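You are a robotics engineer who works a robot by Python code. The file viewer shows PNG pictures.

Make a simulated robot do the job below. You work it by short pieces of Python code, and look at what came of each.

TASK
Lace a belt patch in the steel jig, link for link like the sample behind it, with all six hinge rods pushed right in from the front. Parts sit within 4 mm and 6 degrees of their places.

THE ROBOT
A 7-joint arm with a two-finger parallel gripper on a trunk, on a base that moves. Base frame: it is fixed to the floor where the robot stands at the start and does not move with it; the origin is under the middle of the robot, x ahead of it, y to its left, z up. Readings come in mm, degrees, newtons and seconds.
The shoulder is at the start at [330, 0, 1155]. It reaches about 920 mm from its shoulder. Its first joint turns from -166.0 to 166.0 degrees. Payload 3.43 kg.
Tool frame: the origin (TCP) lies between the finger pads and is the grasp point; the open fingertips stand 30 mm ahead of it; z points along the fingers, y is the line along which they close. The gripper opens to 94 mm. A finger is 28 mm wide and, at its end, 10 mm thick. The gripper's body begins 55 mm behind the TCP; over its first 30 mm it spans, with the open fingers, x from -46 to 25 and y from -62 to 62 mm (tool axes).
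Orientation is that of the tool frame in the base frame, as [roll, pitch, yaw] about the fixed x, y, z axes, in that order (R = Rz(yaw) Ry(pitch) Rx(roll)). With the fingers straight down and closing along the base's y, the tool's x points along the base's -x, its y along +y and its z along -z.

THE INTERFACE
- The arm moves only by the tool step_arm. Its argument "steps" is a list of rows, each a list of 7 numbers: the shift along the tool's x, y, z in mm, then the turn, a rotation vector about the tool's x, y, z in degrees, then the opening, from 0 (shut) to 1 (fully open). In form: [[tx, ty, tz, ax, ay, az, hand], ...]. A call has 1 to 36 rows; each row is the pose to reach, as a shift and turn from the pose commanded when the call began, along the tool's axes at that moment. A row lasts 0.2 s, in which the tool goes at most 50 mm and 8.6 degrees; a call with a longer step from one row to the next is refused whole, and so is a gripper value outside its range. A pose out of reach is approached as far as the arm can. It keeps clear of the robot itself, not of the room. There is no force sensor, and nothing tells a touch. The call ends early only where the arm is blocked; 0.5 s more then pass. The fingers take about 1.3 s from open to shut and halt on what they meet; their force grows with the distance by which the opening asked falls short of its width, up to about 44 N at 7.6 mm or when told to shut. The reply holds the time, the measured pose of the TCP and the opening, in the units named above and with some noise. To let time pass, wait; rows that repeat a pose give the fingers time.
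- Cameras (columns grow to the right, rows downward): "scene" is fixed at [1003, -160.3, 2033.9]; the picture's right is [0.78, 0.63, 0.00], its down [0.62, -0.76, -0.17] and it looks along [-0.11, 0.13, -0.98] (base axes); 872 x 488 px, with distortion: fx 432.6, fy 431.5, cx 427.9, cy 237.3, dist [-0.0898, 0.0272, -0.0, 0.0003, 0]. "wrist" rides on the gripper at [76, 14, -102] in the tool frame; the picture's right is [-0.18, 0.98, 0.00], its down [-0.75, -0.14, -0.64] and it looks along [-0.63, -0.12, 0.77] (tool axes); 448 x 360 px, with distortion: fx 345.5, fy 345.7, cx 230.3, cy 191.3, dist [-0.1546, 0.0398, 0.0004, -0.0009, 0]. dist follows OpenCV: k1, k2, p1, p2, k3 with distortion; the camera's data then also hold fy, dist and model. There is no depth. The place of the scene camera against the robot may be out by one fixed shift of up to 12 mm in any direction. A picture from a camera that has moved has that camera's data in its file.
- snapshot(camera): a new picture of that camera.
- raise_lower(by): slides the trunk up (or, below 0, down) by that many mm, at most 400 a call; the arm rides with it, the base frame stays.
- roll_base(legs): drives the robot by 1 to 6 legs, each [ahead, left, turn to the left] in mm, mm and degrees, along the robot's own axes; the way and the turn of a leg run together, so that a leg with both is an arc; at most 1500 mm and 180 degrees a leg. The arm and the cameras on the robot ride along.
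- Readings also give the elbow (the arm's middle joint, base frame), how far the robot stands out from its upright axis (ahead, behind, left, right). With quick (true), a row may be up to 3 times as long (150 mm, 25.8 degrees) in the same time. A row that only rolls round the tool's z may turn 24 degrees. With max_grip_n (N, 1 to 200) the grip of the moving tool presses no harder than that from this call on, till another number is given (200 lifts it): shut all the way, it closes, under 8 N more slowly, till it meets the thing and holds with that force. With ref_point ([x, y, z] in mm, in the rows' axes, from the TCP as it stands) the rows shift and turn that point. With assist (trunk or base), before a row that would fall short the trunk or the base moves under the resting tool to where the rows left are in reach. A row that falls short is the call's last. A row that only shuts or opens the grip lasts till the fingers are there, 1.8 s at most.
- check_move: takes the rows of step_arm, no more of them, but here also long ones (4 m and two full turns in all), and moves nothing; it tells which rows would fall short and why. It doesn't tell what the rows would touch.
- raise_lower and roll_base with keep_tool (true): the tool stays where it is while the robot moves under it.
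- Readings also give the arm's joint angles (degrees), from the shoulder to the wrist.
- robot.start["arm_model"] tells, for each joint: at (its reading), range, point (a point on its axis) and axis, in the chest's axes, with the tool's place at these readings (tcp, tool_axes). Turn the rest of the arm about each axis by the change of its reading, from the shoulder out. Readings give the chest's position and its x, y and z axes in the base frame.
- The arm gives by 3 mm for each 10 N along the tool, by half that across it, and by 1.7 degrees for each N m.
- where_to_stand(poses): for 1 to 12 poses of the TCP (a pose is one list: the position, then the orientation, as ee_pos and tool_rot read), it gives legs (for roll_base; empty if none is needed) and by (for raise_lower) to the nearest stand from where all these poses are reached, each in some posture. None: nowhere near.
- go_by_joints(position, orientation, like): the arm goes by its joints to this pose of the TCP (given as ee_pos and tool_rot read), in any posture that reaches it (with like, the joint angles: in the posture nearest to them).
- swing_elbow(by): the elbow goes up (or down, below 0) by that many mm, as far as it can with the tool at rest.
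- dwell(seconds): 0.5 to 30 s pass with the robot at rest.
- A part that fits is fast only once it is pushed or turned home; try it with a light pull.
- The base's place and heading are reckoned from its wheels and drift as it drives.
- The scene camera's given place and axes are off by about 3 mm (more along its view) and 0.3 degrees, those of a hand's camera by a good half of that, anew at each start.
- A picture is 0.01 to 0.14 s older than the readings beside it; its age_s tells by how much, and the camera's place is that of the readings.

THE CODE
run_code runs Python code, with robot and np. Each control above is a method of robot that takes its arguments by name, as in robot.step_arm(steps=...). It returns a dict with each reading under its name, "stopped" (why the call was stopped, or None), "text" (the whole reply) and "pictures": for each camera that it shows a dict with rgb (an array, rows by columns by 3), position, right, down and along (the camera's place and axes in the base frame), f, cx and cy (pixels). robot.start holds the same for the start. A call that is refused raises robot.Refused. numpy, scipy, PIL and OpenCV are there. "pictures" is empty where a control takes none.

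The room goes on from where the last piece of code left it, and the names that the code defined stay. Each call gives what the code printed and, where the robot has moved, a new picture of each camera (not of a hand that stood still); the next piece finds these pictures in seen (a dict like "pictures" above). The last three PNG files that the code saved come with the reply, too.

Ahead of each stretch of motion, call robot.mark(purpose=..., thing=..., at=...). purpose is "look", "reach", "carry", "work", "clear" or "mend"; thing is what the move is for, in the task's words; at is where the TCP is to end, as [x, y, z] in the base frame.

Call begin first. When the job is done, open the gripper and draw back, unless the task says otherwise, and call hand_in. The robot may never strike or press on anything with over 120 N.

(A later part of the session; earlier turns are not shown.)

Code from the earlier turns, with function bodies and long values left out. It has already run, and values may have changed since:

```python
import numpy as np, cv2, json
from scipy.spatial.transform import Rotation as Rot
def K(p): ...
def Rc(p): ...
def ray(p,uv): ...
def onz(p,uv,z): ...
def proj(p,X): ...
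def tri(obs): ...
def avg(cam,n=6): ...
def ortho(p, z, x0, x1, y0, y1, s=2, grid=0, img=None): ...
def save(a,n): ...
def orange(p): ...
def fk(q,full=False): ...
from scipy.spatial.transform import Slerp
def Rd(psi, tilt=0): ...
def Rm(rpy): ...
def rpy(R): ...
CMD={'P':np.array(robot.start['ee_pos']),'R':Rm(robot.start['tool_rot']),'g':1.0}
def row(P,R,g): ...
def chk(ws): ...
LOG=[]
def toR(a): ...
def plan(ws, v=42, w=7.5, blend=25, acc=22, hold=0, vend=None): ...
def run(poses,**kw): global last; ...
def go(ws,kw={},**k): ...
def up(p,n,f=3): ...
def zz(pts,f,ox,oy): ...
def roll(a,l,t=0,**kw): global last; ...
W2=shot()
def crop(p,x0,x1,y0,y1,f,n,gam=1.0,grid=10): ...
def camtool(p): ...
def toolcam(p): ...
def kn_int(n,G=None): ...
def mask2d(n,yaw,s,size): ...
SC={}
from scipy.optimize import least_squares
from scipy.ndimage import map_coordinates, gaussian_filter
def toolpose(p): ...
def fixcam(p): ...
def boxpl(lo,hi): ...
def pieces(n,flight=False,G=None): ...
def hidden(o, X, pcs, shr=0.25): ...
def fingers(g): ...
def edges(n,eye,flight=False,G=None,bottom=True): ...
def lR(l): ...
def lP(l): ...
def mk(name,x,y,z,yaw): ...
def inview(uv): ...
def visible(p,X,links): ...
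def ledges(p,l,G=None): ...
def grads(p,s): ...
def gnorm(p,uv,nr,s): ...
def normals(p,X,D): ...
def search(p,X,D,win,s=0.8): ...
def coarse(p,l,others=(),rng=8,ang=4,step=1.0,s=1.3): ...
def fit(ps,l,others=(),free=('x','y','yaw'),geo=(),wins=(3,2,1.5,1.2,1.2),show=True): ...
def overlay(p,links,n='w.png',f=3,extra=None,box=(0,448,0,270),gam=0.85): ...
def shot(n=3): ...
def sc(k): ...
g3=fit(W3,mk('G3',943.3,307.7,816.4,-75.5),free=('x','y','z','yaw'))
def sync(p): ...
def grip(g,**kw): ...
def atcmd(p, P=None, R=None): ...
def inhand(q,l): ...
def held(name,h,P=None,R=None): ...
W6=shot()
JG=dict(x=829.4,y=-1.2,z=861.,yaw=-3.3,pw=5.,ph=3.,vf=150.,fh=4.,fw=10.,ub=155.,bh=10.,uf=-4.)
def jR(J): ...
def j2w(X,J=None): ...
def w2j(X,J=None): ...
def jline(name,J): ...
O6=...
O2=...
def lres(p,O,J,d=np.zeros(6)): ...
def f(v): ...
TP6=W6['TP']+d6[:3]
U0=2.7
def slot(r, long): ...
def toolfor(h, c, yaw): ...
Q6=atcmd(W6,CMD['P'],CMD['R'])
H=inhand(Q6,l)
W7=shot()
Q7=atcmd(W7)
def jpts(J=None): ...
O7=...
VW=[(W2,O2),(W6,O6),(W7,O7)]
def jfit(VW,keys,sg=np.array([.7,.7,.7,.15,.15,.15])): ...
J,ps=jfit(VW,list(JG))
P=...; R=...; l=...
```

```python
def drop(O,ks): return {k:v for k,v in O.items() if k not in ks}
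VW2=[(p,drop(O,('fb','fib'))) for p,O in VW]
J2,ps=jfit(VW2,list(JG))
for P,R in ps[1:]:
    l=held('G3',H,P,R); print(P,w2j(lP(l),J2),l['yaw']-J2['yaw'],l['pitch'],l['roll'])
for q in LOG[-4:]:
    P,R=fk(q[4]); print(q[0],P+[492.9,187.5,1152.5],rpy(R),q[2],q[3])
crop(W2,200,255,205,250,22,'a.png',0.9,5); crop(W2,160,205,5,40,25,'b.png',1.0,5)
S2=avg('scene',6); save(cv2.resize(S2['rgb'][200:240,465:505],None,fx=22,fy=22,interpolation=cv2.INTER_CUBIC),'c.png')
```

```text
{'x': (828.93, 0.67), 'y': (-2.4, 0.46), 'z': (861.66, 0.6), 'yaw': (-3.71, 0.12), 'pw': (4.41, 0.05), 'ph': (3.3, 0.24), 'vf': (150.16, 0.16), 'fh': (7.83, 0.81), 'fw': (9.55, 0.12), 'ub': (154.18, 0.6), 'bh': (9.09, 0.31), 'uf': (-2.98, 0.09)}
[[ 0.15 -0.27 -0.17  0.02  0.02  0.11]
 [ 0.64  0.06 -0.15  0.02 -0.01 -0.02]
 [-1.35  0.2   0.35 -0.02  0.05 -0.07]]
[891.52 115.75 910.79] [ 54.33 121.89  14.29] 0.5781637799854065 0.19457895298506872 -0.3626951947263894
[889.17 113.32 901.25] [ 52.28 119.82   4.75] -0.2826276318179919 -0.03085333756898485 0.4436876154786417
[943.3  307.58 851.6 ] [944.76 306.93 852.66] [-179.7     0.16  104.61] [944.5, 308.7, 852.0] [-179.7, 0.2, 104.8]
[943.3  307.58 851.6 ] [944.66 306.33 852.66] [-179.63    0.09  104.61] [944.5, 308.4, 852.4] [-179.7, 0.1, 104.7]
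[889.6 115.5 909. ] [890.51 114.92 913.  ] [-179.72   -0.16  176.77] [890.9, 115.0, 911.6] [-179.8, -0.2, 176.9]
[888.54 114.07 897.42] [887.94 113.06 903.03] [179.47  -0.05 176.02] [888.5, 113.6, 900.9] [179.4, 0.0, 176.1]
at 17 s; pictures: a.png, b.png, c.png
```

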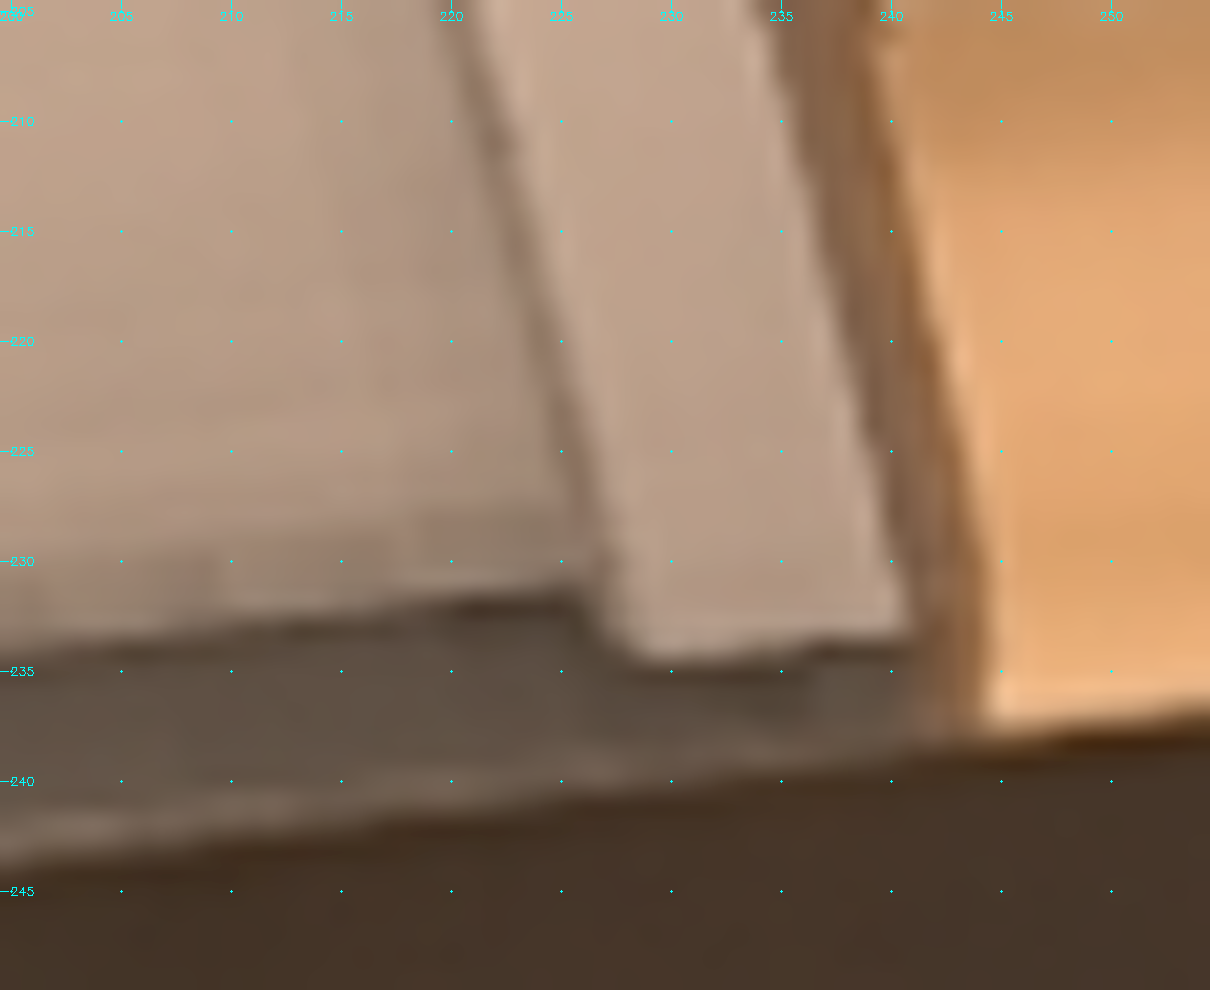

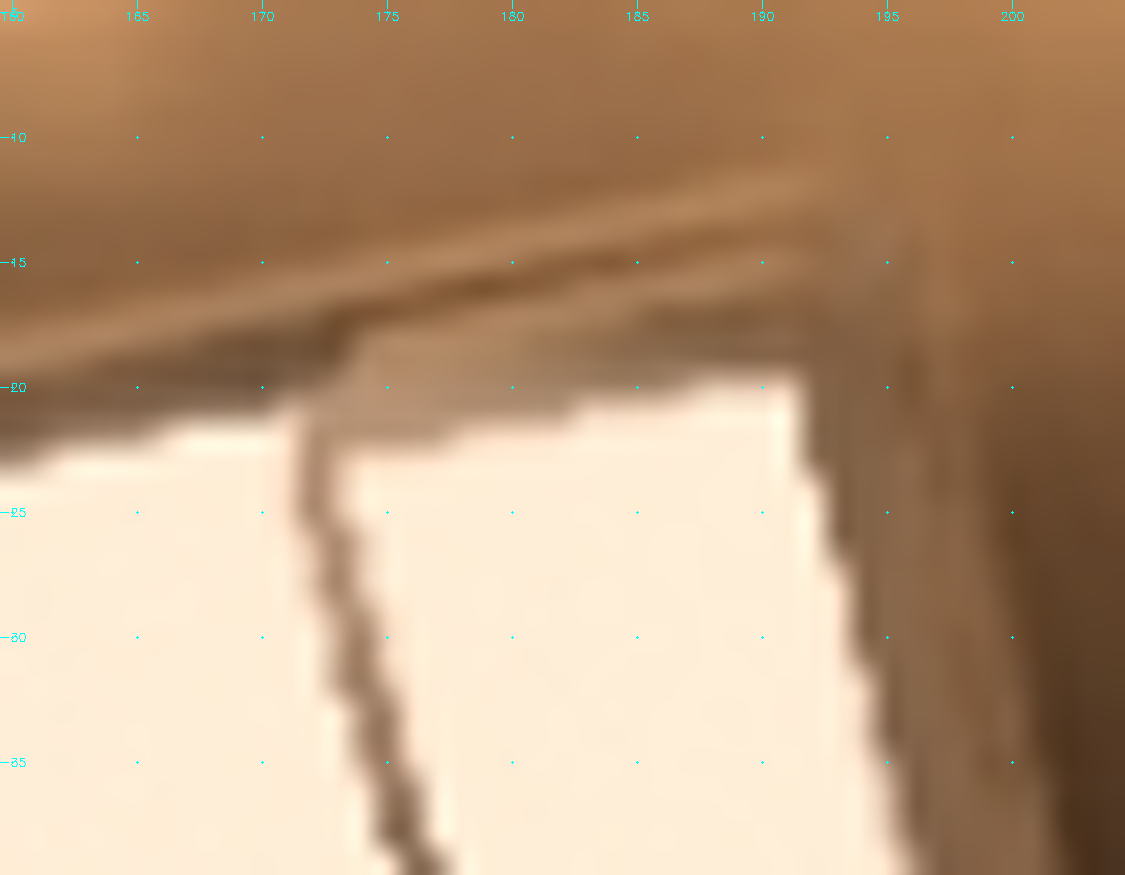

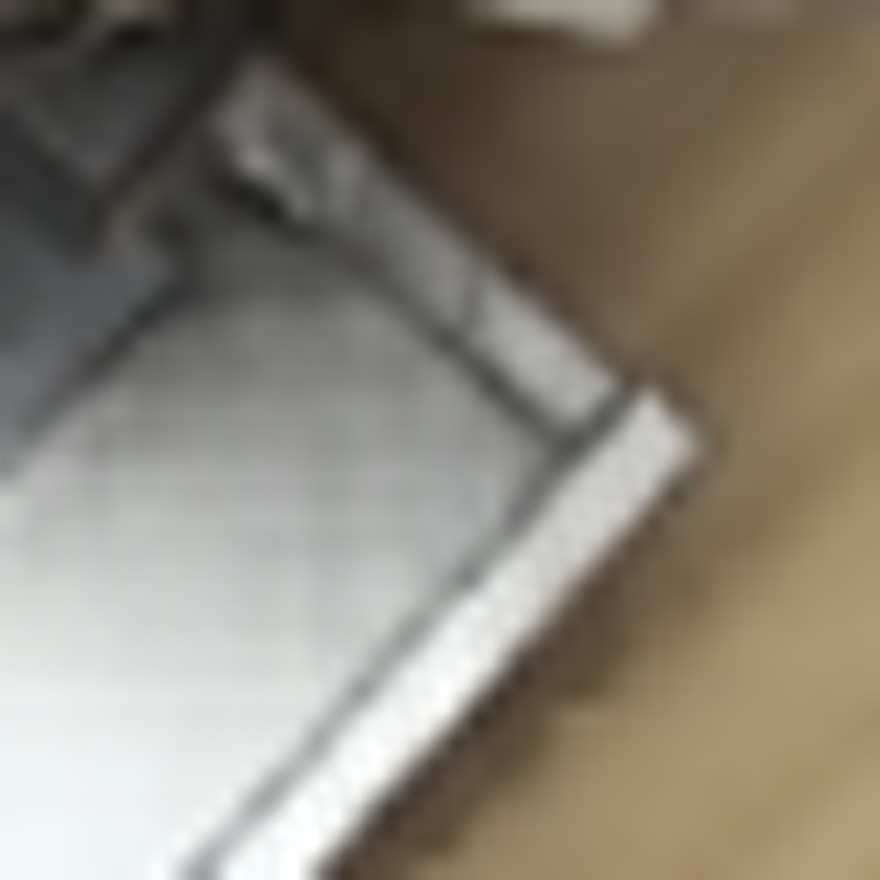

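```python
JG.update(J); JG.update(yaw=-3.75,fh=7.5)
robot.mark(purpose='clear',thing='long grey link',at=[888.5,114,930])
P,R=CMD['P']+[0,0,3.2],CMD['R'].copy()
run([(P,R,0.0),(P,R,68/94)])
go([(P+[0,0,30],R,68/94)],v=20,acc=14,hold=1)
W8=shot(); Q8=atcmd(W8); print(W8['TP'],rpy(W8['TR']))
l=mk('G3',*j2w(slot(1,True)),JG['yaw']); l=coarse(Q8,l,rng=4,ang=1.5); l=fit(Q8,l,free=('x','y','z','yaw')); print(w2j(lP(l)))
l2=fit(Q8,l,free=('x','y','z','yaw','pitch','roll'))
overlay(Q8,[l],'a.png',4,extra=jpts())
```

```text
t 17.7 ee [887.3, 112.9, 902.1] err [-1.2 -1.2  1.5] [ 0.04 -0.33  0.07] grip 67.9 q [-45.6, 78.6, 88.0, 111.6, -79.7, -96.1, -61.3] elb [771.1, 421.5, 1081.3] chest [493.2, 187.3, 1150.1]
t 18.8 ee [886.6, 113.6, 930.2] err [-1.9 -0.5 -0.4] [ 0.04 -0.33  0.07] grip 68.1 q [-45.3, 81.4, 85.3, 112.2, -83.3, -97.5, -62.1] elb [780.8, 423.6, 1097.7] chest [492.7, 188.4, 1150.2]
[887.35 113.13 930.91] [179.88   0.42 176.13]
G3 {'x': 888.41, 'y': 113.68, 'z': 861.27, 'yaw': -3.63} {} rms 0.45 n 334 sd [0.11 0.07 0.24 0.09]
[ 51.89 119.71  -0.19]
G3 {'x': 888.38, 'y': 113.73, 'z': 861.35, 'yaw': -3.6, 'pitch': 0.05, 'roll': 0.23} {} rms 0.44 n 334 sd [0.15 0.09 0.29 0.11 0.22 0.34]
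at 19 s; pictures: scene, wrist, a.png
```

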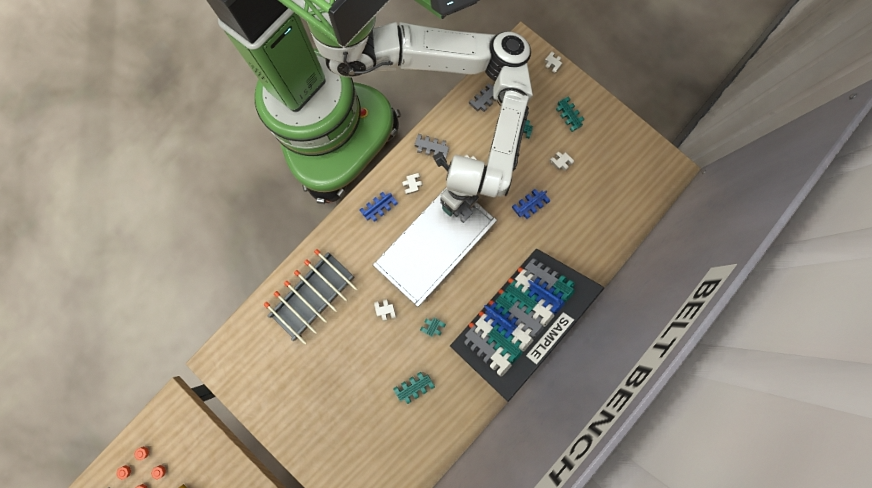

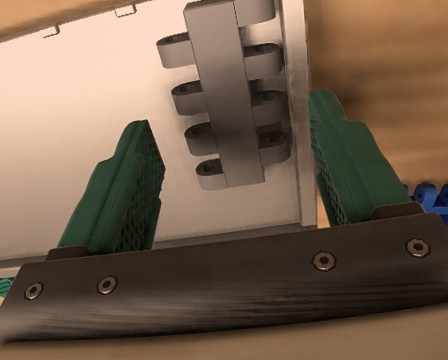

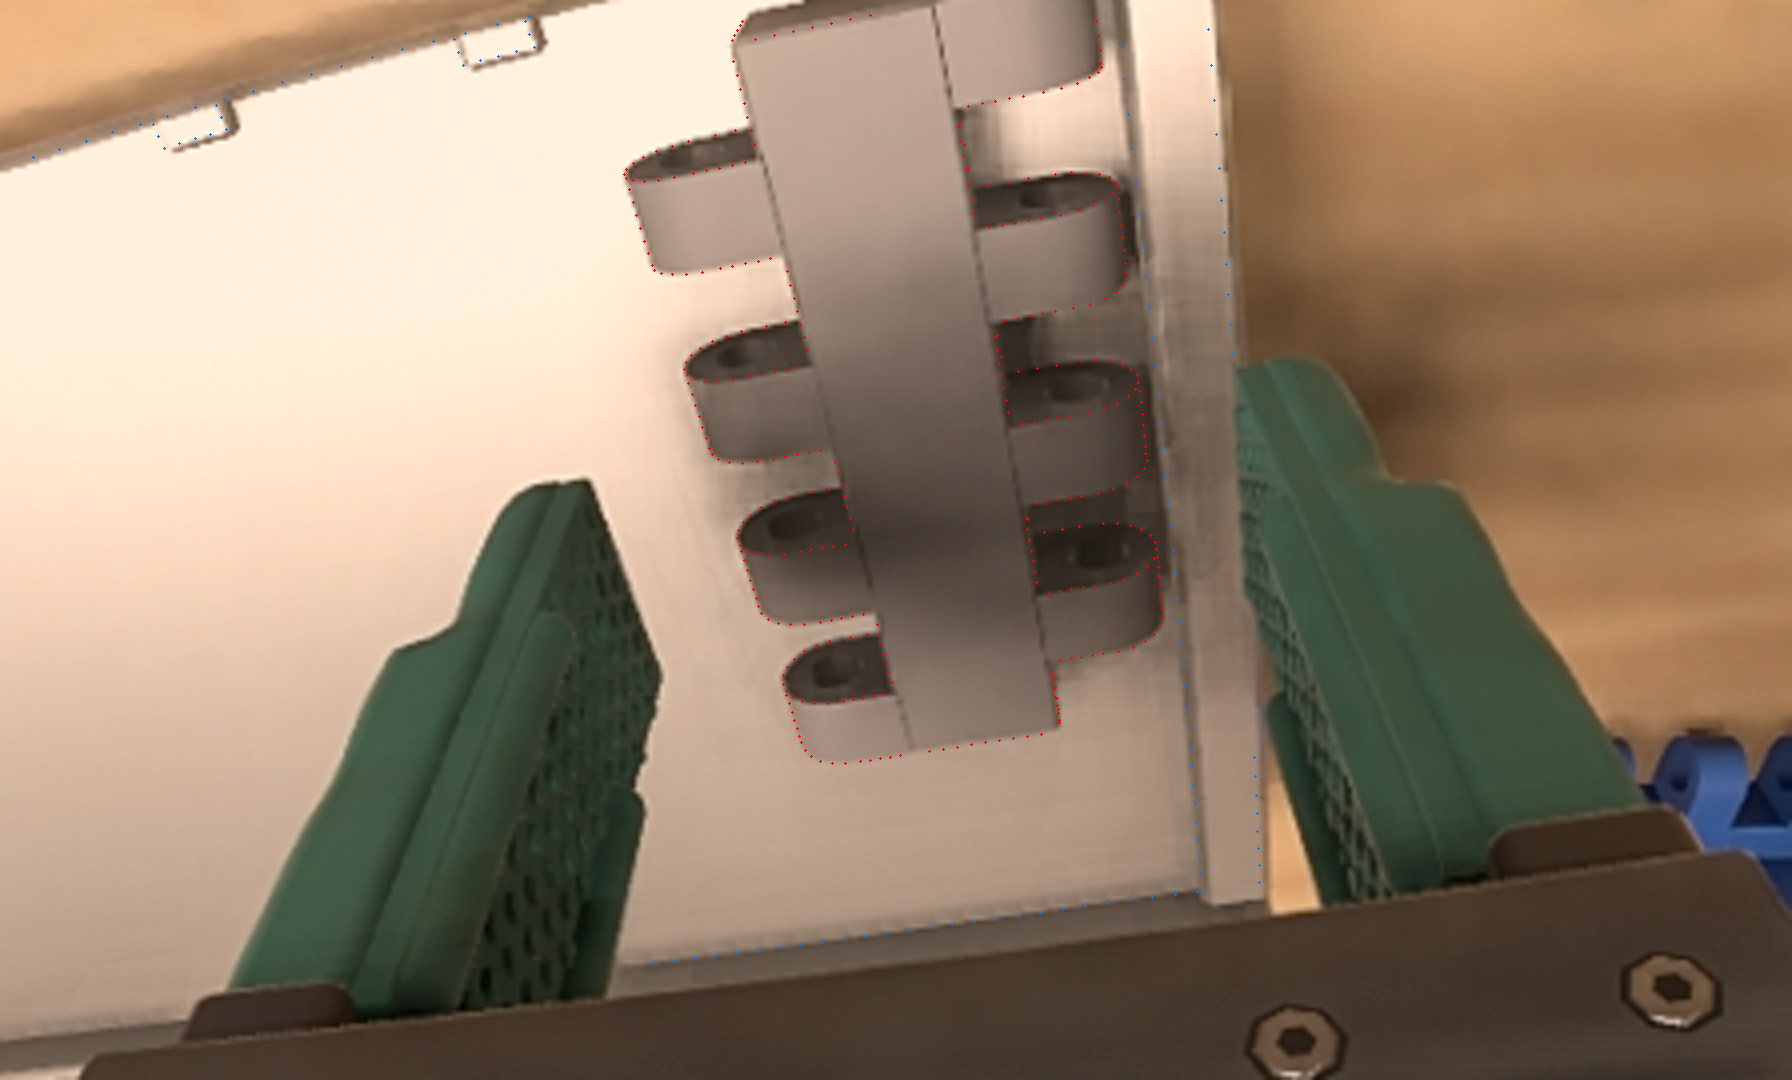

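```python
PL={'G3':l}   # links in the jig
from scipy.ndimage import gaussian_filter1d
def valley(p,X,D,win):
    uv,nr=normals(p,X,D); ts=np.arange(-win-3,win+3.01,.25); U=uv[:,None]+nr[:,None]*ts[None,:,None]; tg=np.c_[nr[:,1],-nr[:,0]]
    g=p['rgb'].astype(np.float32).mean(2); v=0
    for s in (-1,0,1):
        V=U+s*tg[:,None]; v=v+map_coordinates(g,[V[...,1].ravel(),V[...,0].ravel()],order=1,mode='nearest').reshape(U.shape[:2])/3
    c=gaussian_filter1d(v,3.2,axis=1,order=2)*16; c[:,np.abs(ts)>win]=0
    i=(c*np.exp(-.5*(ts/win)**2)).argmax(1); b=c[np.arange(len(i)),i]
    return uv+nr*ts[i][:,None],nr,np.sqrt(np.clip((b-2)/12,0,1))
def jedges(p):
    J=JG; e=w2j(p['position']); S=[];V=[]
    def seg(L,a,b,m): a=np.array(a,float);b=np.array(b,float); L.extend([np.r_[x,(b-a)/np.linalg.norm(b-a)] for x in np.linspace(a,b,m)])
    for k in range(1,8):
        v=160-40*k; seg(V,(0,v-3,J['ph']),(0,v+3,J['ph']),5) if e[0]<5 else None
        for s in (1,-1):
            if s*(e[1]-v)<25: seg(V,(-2.4,v+s*J['pw'],J['ph']),(-.7,v+s*J['pw'],J['ph']),4)
            else: seg(S,(-2.4,v+s*J['pw'],0),(-.7,v+s*J['pw'],0),4)
        if k<7: seg(S,(J['uf'],v-32,0),(J['uf'],v-8,0),6)
    for s in (1,-1):
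        if s*e[1]<145: seg(S,(5,s*J['vf'],J['fh']),(J['ub']-5,s*J['vf'],J['fh']),16)
        seg(S,(5,s*(J['vf']+J['fw']),J['fh']),(J['ub']-5,s*(J['vf']+J['fw']),J['fh']),16)
    if e[0]<100: seg(S,(J['ub'],-145,0),(J['ub'],145,0),40)
    S=np.array(S);V=np.array(V); R=jR(J)
    return (j2w(S[:,:3]),S[:,3:]@R.T),(j2w(V[:,:3]),V[:,3:]@R.T)
def shifted(p,d):
    return atcmd(p,p['TP']+d[:3],Rot.from_rotvec(np.radians(d[3:])).as_matrix()@p['TR'])
def localize(p,links,occ=(),jig=True,rng=4,sg=(2,2,1.5,.25,.25,.4),show=True):
    # place the camera against the jig and the links in it; occ: (name, in-hand pose)
    def sets(q):
        oc=list(links)+[held(n,h,q['TP'],q['TR']) for n,h in occ]; out=[]
        for l in links:
            X,D=ledges(q,l); ok=visible(q,X,oc)
            if ok.sum()>2: out.append((X[ok],D[ok],search))
        if jig:
            for (X,D),fn in zip(jedges(q),(search,valley)):
                ok=visible(q,X,oc)
                if ok.sum()>2: out.append((X[ok],D[ok],fn))
        return out
    d=np.zeros(6); grads(p,0.8); grads(p,1.3)
    if rng:
        s=sets(p); X=np.vstack([a[0] for a in s]);D=np.vstack([a[1] for a in s]); uv,nr=normals(p,X,D)
        g=np.arange(-rng,rng+.01,.7); G=np.array(np.meshgrid(g,g,[-2,-1,0,1,2])).reshape(3,-1).T
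        U=proj(p,(X[None]-G[:,None]).reshape(-1,3)).reshape(len(G),-1,2)
        scx=np.sqrt(np.minimum(gnorm(p,U,nr[None],1.3),15)).mean(1); d[:3]=G[scx.argmax()]
    for win in (2.5,2,1.5,1.2):
        q=shifted(p,d); obs=[(X,)+fn(q,X,D,win) for X,D,fn in sets(q)]
        def res(v):
            q=shifted(p,v); return np.concatenate([((proj(q,X)-t)*nr).sum(1)*w for X,t,nr,w in obs]+[v/np.array(sg)*1.0])
        r=least_squares(res,d,loss='soft_l1',f_scale=.5,max_nfev=20); d=r.x
    n=sum((o[3]**2).sum() for o in obs); rms=np.sqrt(np.minimum(r.fun[:-6]**2,2).sum()/n); sd=np.sqrt(np.diag(np.linalg.inv(r.jac.T@r.jac)))*rms*2
    if show: print('loc',d.round(2),'rms %.2f n %d'%(rms,n),'sd',sd.round(2))
    return shifted(p,d)
def rep(l):
    c=w2j(lP(l)); return '%s u %.2f v %.2f z %.2f yaw %.2f p %.2f r %.2f'%(l['name'],*c,(l['yaw']-JG['yaw']+90)%180-90,l['pitch'],l['roll'])
q=localize(Q8,[]); l=fit(q,l); print(rep(l)); l=fit(q,l,free=('x','y','z','yaw')); print(rep(l))
PL['G3']=fit(q,dict(l,z=JG['z']))
ZT=816.8
OFF=np.array([g3['x']-SC['G3'][1],g3['y']-SC['G3'][2]]); print(OFF)
def gpose(l,mode,a=0,b=0,tip=5.,yaw=None):
    # tool pose for a grip at (a,b) in the link's axes, fingertips tip mm above its underside
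    c=lP(l)+Rot.from_euler('z',l['yaw'],degrees=True).apply([a,b,30+tip]); return c,l['yaw']+(-90 if mode=='u' else 0)
def guess(k,turn=0):
    x,y,a=sc(k); return mk(k,x,y,ZT,a+turn-.3)
def loose(but): return [guess(k) for k in SC if k not in PL and k!=but]
lg=guess('w2'); P,a=gpose(lg,'u',0,-4.5,7.5)
robot.mark(purpose='reach',thing='short white link',at=P.round().tolist())
go([((850,205,930),a,74/94),(P+[0,0,30],a,74/94)],hold=1)
W=shot(); Q=atcmd(W); l=coarse(Q,lg); l=fit(Q,l,free=('x','y','z','yaw')); overlay(Q,[l],'a.png',3)
```

```text
loc [-0.46 -1.02 -0.13 -0.02 -0.32 -0.36] rms 0.36 n 66 sd [0.26 0.22 0.3  0.16 0.17 0.1 ]
G3 {'x': 888.23, 'y': 112.68, 'yaw': -4.01} {} rms 0.46 n 334 sd [0.05 0.06 0.1 ]
G3 u 51.77 v 118.70 z -0.19 yaw -0.26 p 0.00 r 0.00
G3 {'x': 888.17, 'y': 112.71, 'z': 861.42, 'yaw': -4.01} {} rms 0.46 n 335 sd [0.12 0.07 0.24 0.1 ]
G3 u 51.71 v 118.72 z -0.04 yaw -0.26 p 0.00 r 0.00
G3 {'x': 888.15, 'y': 112.71, 'yaw': -4.01} {} rms 0.45 n 334 sd [0.05 0.06 0.1 ]
[11.03 -9.48]
t 20.5 ee [837.5, 240.8, 885.6] err [-0.8  0.2  1.3] [-0.02 -0.1  -0.3 ] grip 74.0 q [-69.5, 77.9, 92.0, 121.1, -78.6, -94.4, -37.7] elb [656.0, 514.9, 1072.1] chest [492.7, 188.5, 1150.1]
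w2 {'x': 835.46, 'y': 241.96, 'z': 817.18, 'yaw': 77.63} {} rms 0.43 n 181 sd [0.25 0.1  0.46 0.15]
at 21 s; pictures: scene, wrist, a.png
```

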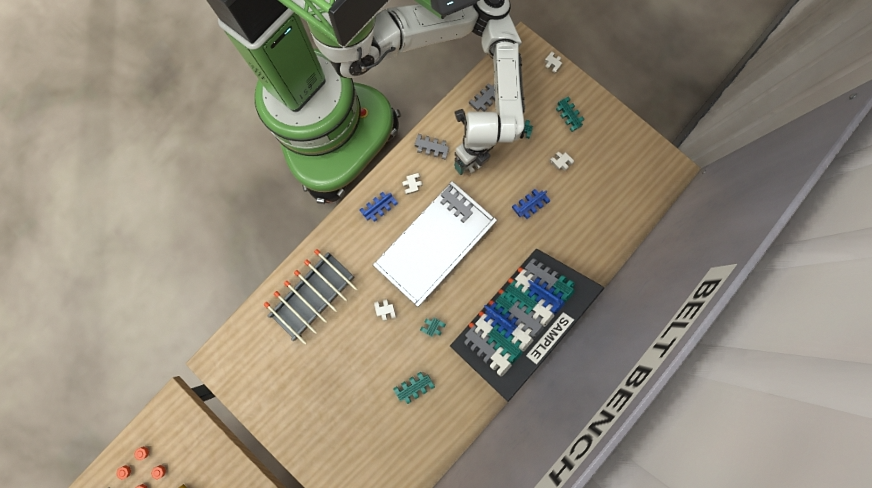

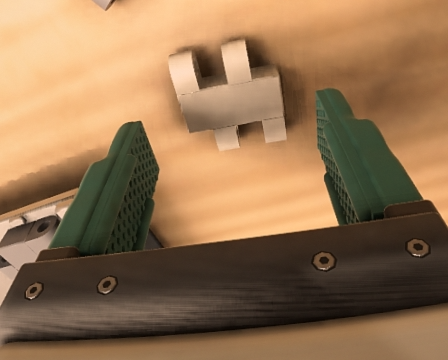

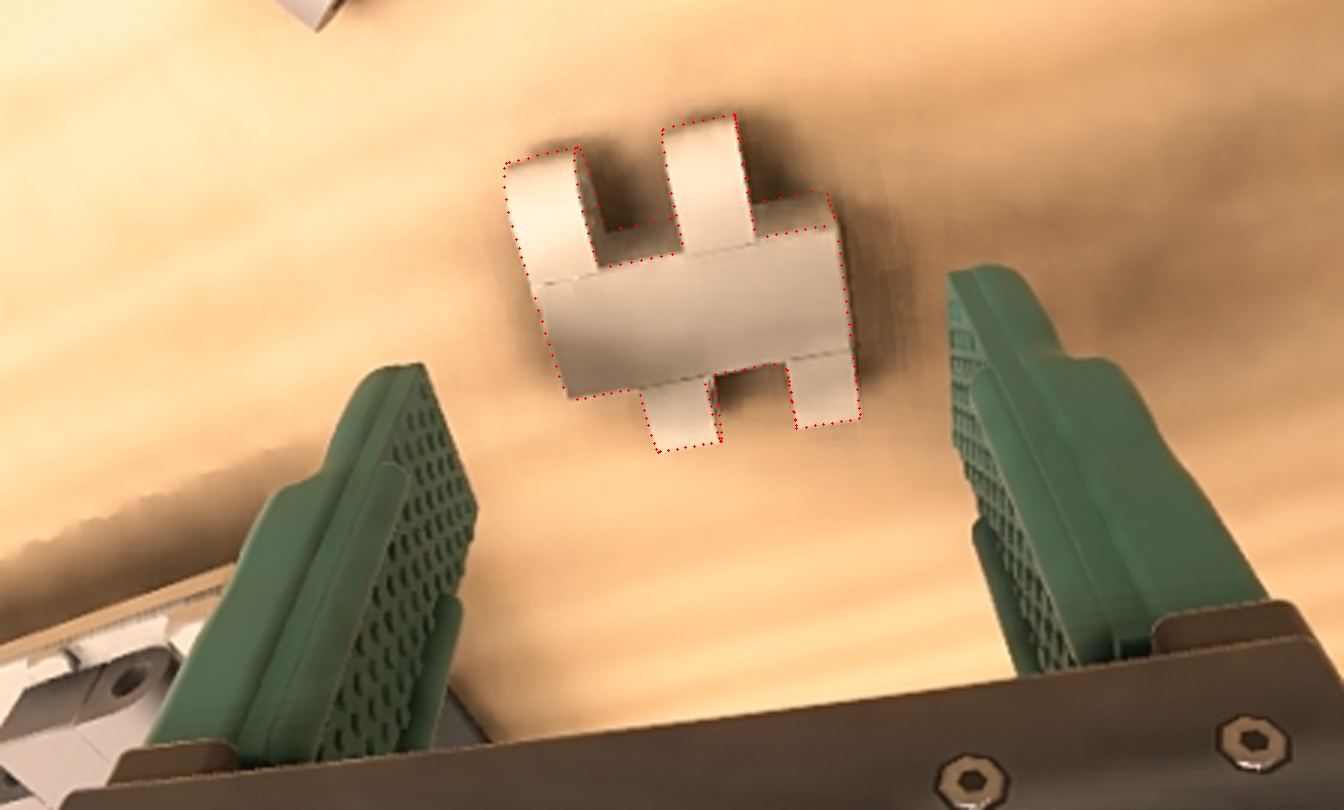

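```python
def take(l,mode,a=0,b=0,tip=5.,N=25,pic=True):
    P,yaw=gpose(l,mode,a,b,tip); g=CMD['g']
    ps=plan([(P,yaw)],v=18,acc=10); run(ps+[ps[-1],(P,ps[-1][1],0.0)],max_grip_n=N)
    W=shot(); Q=atcmd(W); m=coarse(Q,l,rng=2,ang=0,step=.5); m=fit(Q,m,free=('x','y','z','yaw')); m2=fit(Q,m,free=('x','y','z','yaw','pitch','roll'))
    if pic: overlay(Q,[m],'a.png',3)
    h=inhand(Q,m); print('in hand',h[0]); return h
H=take(l,'u',0,-4.5,7.5)
```

```text
t 23.4 ee [839.1, 239.6, 854.6] err [-0.8 -1.4 -0.1] [ 0.08 -0.12 -0.13] grip 48.3 q [-69.8, 75.5, 95.8, 119.7, -74.5, -92.3, -37.6] elb [653.1, 511.4, 1056.7] chest [492.3, 188.8, 1152.8]
w2 {'x': 835.61, 'y': 241.94, 'z': 817.48, 'yaw': 77.62} {} rms 0.50 n 164 sd [0.28 0.12 0.45 0.16]
w2 {'x': 835.85, 'y': 241.82, 'z': 817.44, 'yaw': 77.68, 'pitch': 0.29, 'roll': -1.01} {} rms 0.48 n 163 sd [0.31 0.14 0.45 0.15 0.48 0.64]
in hand [ 4.34  0.02 37.2 ]
at 23 s; pictures: scene, wrist, a.png
```

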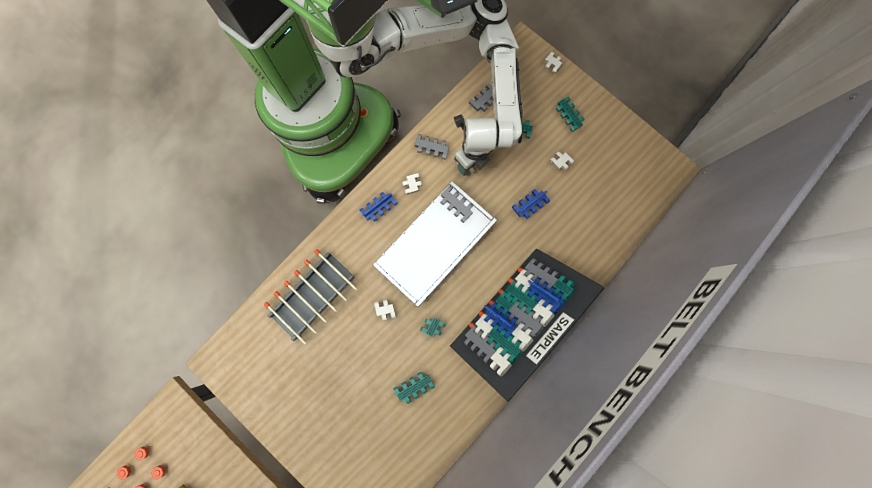

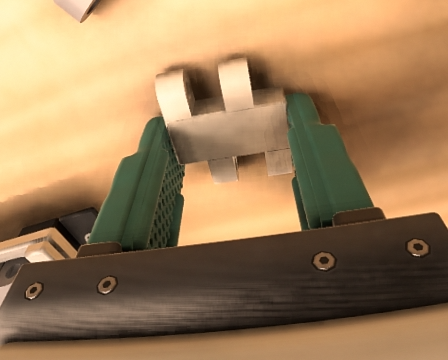

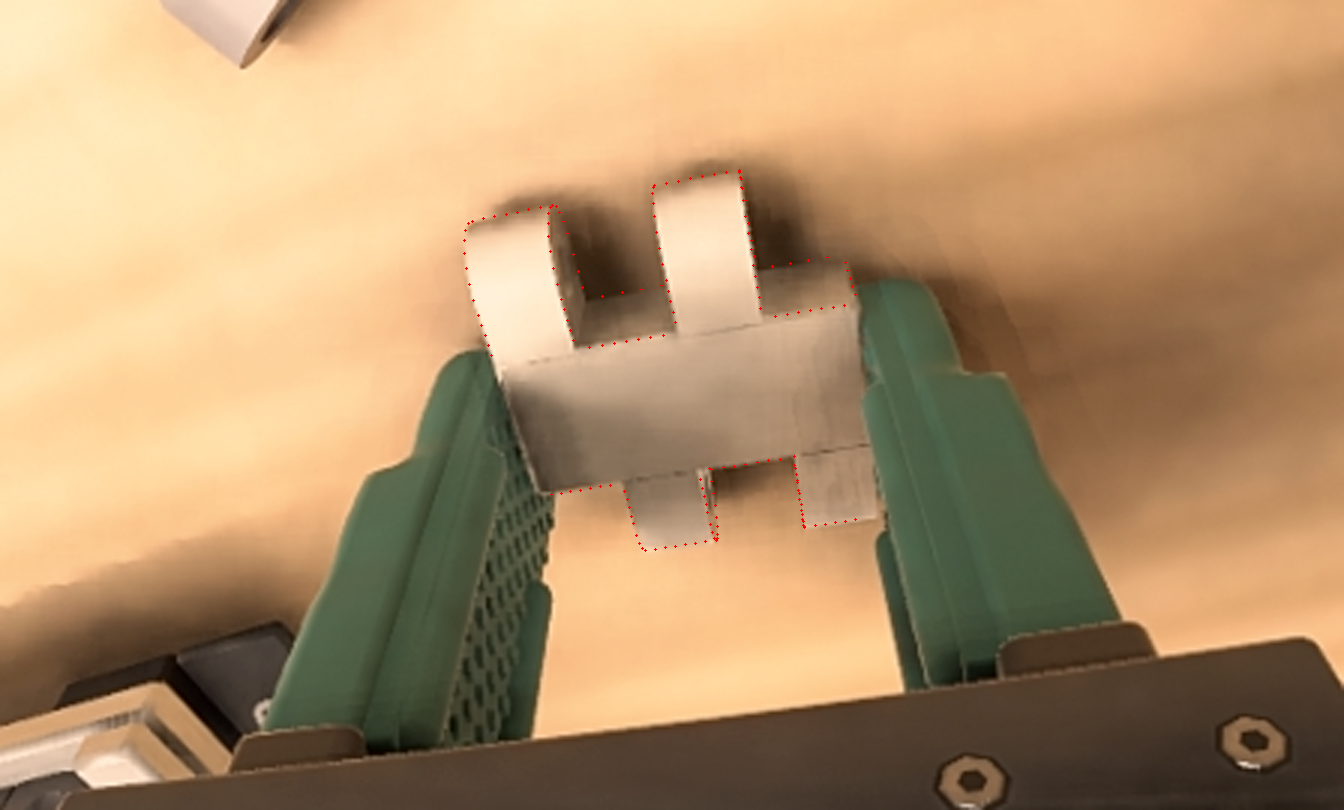

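```python
def carry(name,H,uv,dyaw=0,clear=32,pre=20.5,thing='link',via=()):
    c=j2w([uv[0],uv[1],pre]); P,R=toolfor(H,c,JG['yaw']+dyaw)
    robot.mark(purpose='carry',thing=thing,at=(P-[0,0,pre]).round().tolist())
    P0=CMD['P'].copy(); zc=P[2]-pre+clear
    d=P[:2]-P0[:2]; dist=np.linalg.norm(d); d/=dist
    ws=[(P0+[0,0,35],None)]+list(via)
    Rm_=Slerp([0,1],Rot.from_matrix([CMD['R'],R]))
    if not via:
        s=max(0,dist-edge_dist(P0,P)); ws.append((np.r_[P0[:2]+d*s,zc],Rm_([min(.85,max(.1,s/dist))]).as_matrix()[0]))
    ws+=[(np.r_[P[:2]-d*3,zc],R),(P,R)]
    go(ws,hold=2,vend=9,blend=22)
def edge_dist(P0,P):
    # how much of the way lies over the jig or within 65 mm of it
    t=np.linspace(0,1,200); X=w2j(P0+(P-P0)*t[:,None]); ins=(X[:,0]>-70)&(X[:,0]<230)&(np.abs(X[:,1])<225)
    return np.linalg.norm((P-P0)[:2])*(1-t[ins.argmax()])
def look(name,H,refit=(),pic='a.png',rng=4,f=4):
    W=shot(); Q=atcmd(W); m=fit(Q,held(name,H),free=('x','y','z','yaw'),wins=(1.5,1.2,1.2)); h=inhand(Q,m); print('in hand',h[0],'was',H[0])
    q=localize(Q,list(PL.values()),occ=[(name,h)],rng=rng); m=held(name,h,q['TP'],q['TR']); print('held:',rep(m))
    for k in refit:
        o=[v for kk,v in PL.items() if kk!=k]+[m]; print('   ',rep(fit(q,PL[k],o,wins=(2,1.5,1.2),show=False)),' stored',rep(PL[k]))
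    if pic: overlay(q,list(PL.values())+[m],pic,f,extra=jpts())
    return q,h
carry('w2',H,(U0+24.375-.3,79),thing='short white link')
q,h=look('w2',H,['G3'])
```

```text
t 27.1 ee [859.5, 69.4, 919.4] err [-0.9 -1.   0.2] [-0.01 -0.1  -0.16] grip 48.3 q [-39.8, 83.0, 89.2, 115.0, -83.9, -93.5, 19.0] elb [797.3, 397.5, 1108.9] chest [493.5, 188.6, 1151.9]
w2 {'x': 860.71, 'y': 74.48, 'z': 881.8, 'yaw': -3.74} {} rms 0.61 n 166 sd [0.12 0.26 0.5  0.23]
in hand [ 4.12  0.05 37.37] was [ 4.34  0.02 37.2 ]
loc [ 0.79 -0.17 -0.59  0.25  0.24 -0.51] rms 0.51 n 190 sd [0.23 0.21 0.23 0.26 0.26 0.1 ]
held: w2 u 27.48 v 78.81 z 19.76 yaw -0.50 p 0.26 r 0.23
    G3 u 51.70 v 118.70 z 0.00 yaw -0.27 p 0.00 r 0.00  stored G3 u 51.69 v 118.73 z 0.00 yaw -0.26 p 0.00 r 0.00
at 27 s; pictures: scene, wrist, a.png
```

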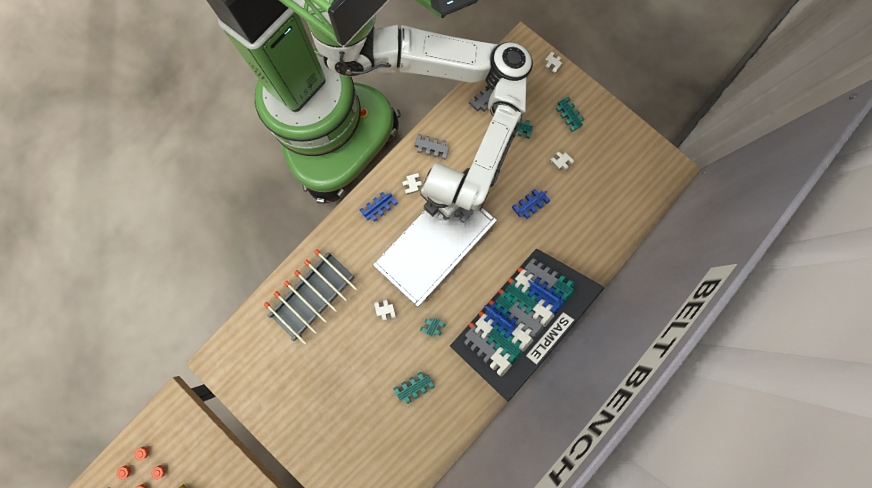

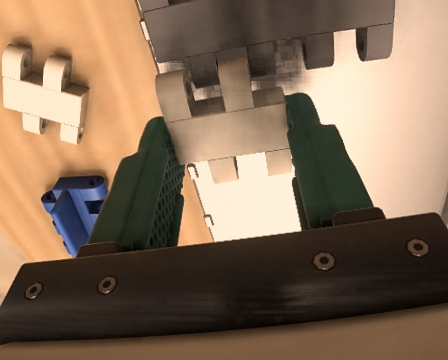

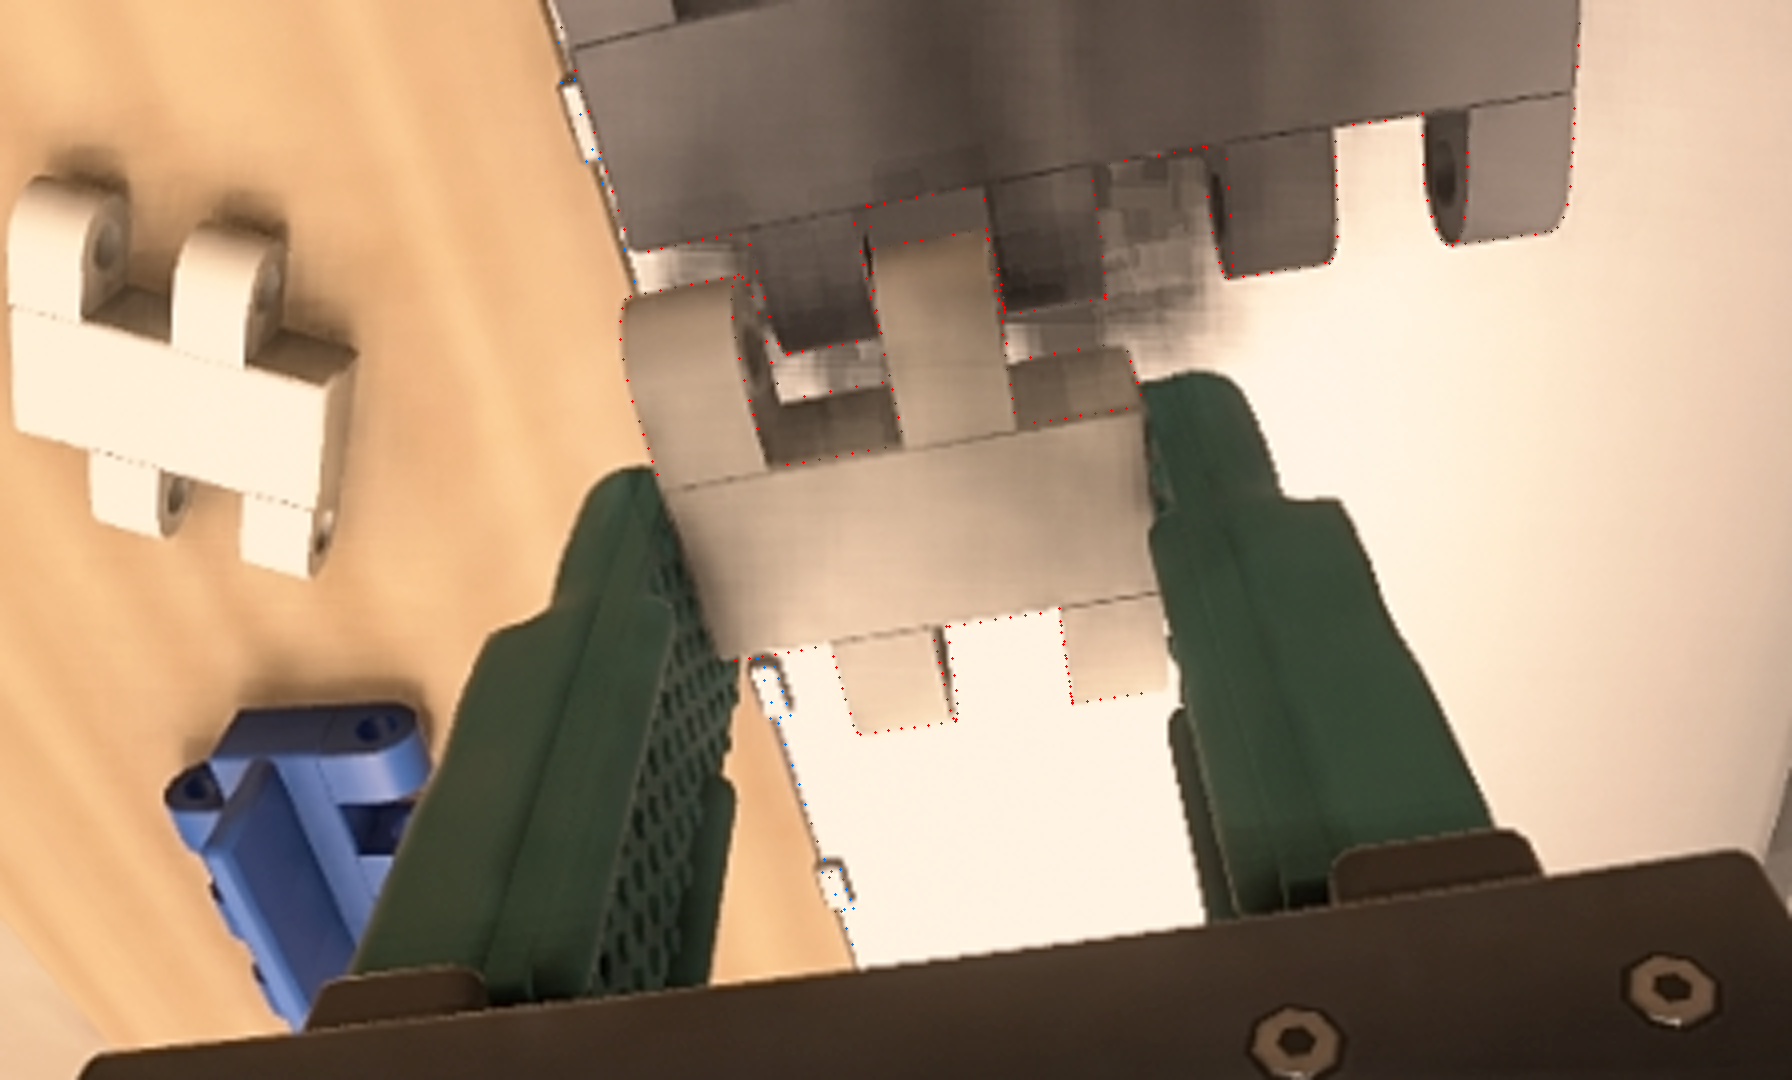

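```python
def lower(name,h,q,u,v,z=0.3,dyaw=0,first=2.0,vv=7):
    m=held(name,h,q['TP'],q['TR']); dy=(JG['yaw']+dyaw-m['yaw']+90)%180-90
    Z=Rot.from_euler('z',dy,degrees=True).as_matrix(); Rn=Z@q['TR']; Pn=j2w([u,v,z])-Rn@h[0]
    d=Pn-q['TP']; P=CMD['P']+d; R=Z@CMD['R']; print('shift',d.round(2),'yaw',round(dy,2))
    top=np.r_[P[:2],CMD['P'][2]-first]; run([(top,R,CMD['g'])]); 
    return P,R
def lower(name,h,q,u,v,z=0.3,dyaw=0,first=1.5,vv=7,hold=1):
    m=held(name,h,q['TP'],q['TR']); dy=(JG['yaw']+dyaw-m['yaw']+90)%180-90
    Z=Rot.from_euler('z',dy,degrees=True).as_matrix(); Rn=Z@q['TR']; Pn=j2w([u,v,z])-Rn@h[0]
    d=Pn-q['TP']; P=CMD['P']+d; R=Z@CMD['R']; print('shift',d.round(2),'yaw',round(dy,2))
    z0=CMD['P'][2]; tot=z0-P[2]; g=CMD['g']
    zs=[first] if tot>first else []
    if tot>first:
        n=max(1,int(np.ceil((tot-first)/4.5))); zs+=list(first+(tot-first)*(1-np.cos(np.pi*(np.arange(1,n+2)/(n+1))))/2)
    else: zs=[tot]
    run([(np.r_[P[:2],z0-s],R,g) for s in zs]+[(P,R,g)]*hold)
lower('w2',h,q,26.7,79.0)
q,h=look('w2',h,['G3'],rng=2)
```

```text
shift [ -0.73   0.24 -19.46] yaw 0.5
t 28.6 ee [858.9, 70.6, 900.7] err [-0.8 -0.   1. ] [-0.11 -0.19 -0.16] grip 48.3 q [-40.1, 81.3, 91.0, 114.7, -81.7, -92.5, 19.0] elb [800.2, 397.0, 1098.3] chest [493.5, 188.6, 1151.9]
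w2 {'x': 860.03, 'y': 75.33, 'z': 863.01, 'yaw': -3.27} {} rms 0.52 n 123 sd [0.12 0.47 0.65 0.24]
in hand [ 4.74  0.1  36.69] was [ 4.12  0.05 37.37]
loc [ 1.59  0.35 -0.98 -0.07 -0.1  -0.73] rms 0.64 n 201 sd [0.15 0.16 0.23 0.23 0.25 0.14]
held: w2 u 27.76 v 79.99 z 0.56 yaw -0.25 p -0.10 r -0.06
    G3 u 51.69 v 118.76 z 0.00 yaw -0.33 p 0.00 r 0.00  stored G3 u 51.69 v 118.73 z 0.00 yaw -0.26 p 0.00 r 0.00
at 29 s; pictures: scene, wrist, a.png
```

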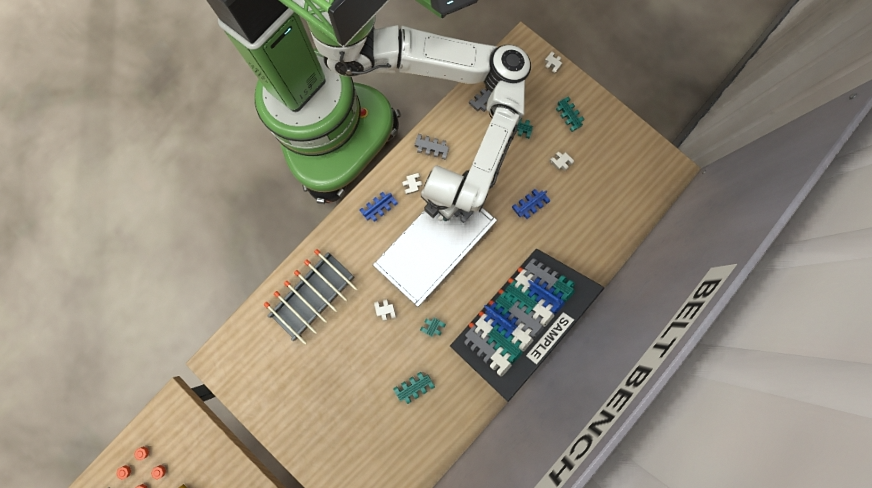

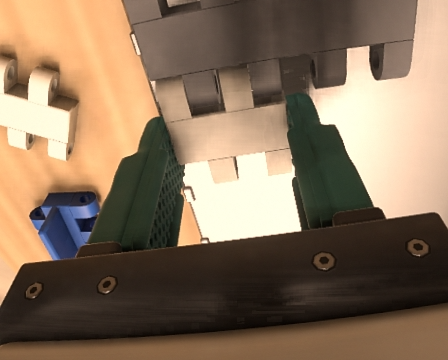

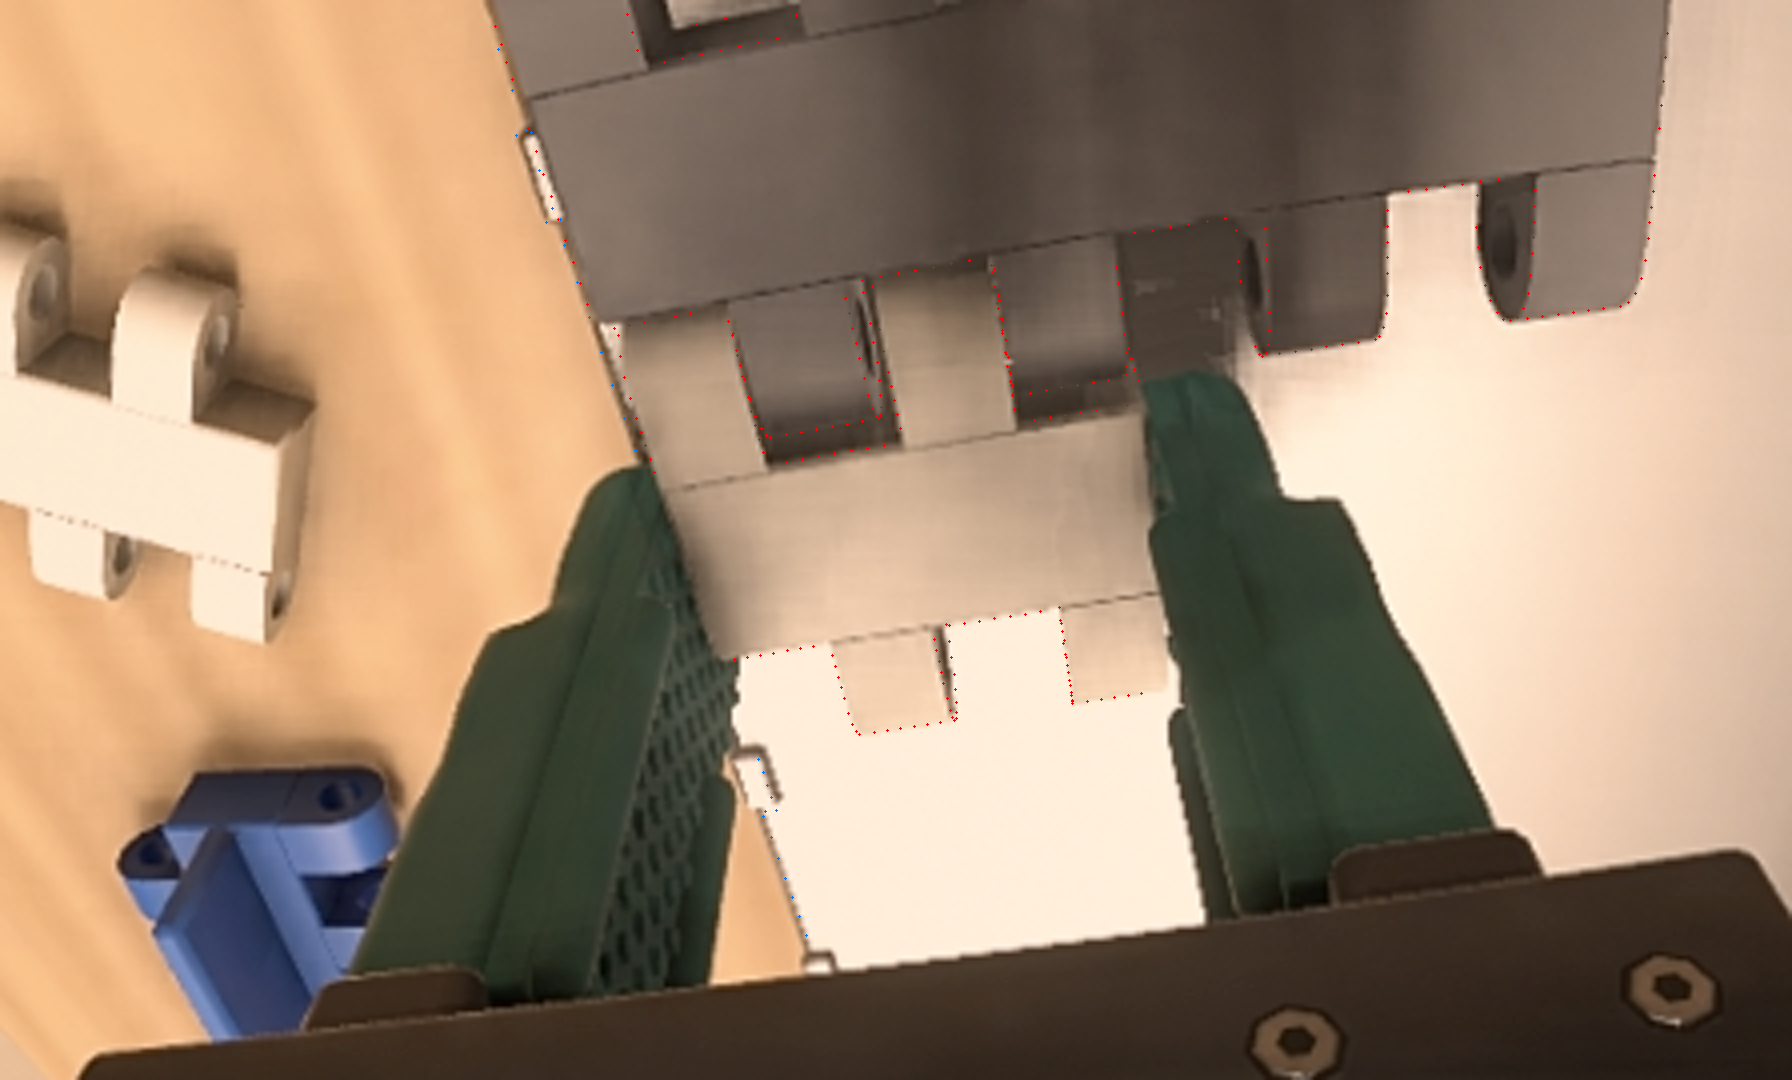

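```python
def nudge(du,dv,dz=0,dyaw=0,hold=1):
    P=CMD['P']+jR(JG)@[du,dv,dz]; R=Rot.from_euler('z',dyaw,degrees=True).as_matrix()@CMD['R']; run([(P,R,CMD['g'])]*(1+hold))
h=(np.array([4.25,.05,37.25]),h[1])
nudge(-1.2,-.2,-.3)
q,h2=look('w2',h,['G3'],rng=2,pic=None); print(rep(held('w2',h,q['TP'],q['TR'])))
```

```text
t 29.1 ee [857.1, 71.2, 900.4] err [-1.4  0.7  1. ] [-0.11 -0.19 -0.16] grip 48.3 q [-40.1, 81.3, 91.1, 115.0, -81.6, -92.5, 18.7] elb [800.2, 397.0, 1098.3] chest [493.4, 188.6, 1152.0]
w2 {'x': 858.81, 'y': 75.12, 'z': 862.57, 'yaw': -3.31} {} rms 0.51 n 126 sd [0.11 0.41 0.59 0.23]
in hand [ 4.65  0.09 36.83] was [ 4.25  0.05 37.25]
loc [ 0.83 -0.05 -0.66  0.21  0.03 -0.62] rms 0.54 n 179 sd [0.12 0.15 0.2  0.23 0.2  0.11]
held: w2 u 25.72 v 79.44 z 0.47 yaw -0.18 p 0.04 r 0.21
    G3 u 51.72 v 118.78 z 0.00 yaw -0.39 p 0.00 r 0.00  stored G3 u 51.69 v 118.73 z 0.00 yaw -0.26 p 0.00 r 0.00
w2 u 25.68 v 79.04 z 0.05 yaw -0.15 p 0.04 r 0.21
at 29 s; pictures: scene, wrist
```

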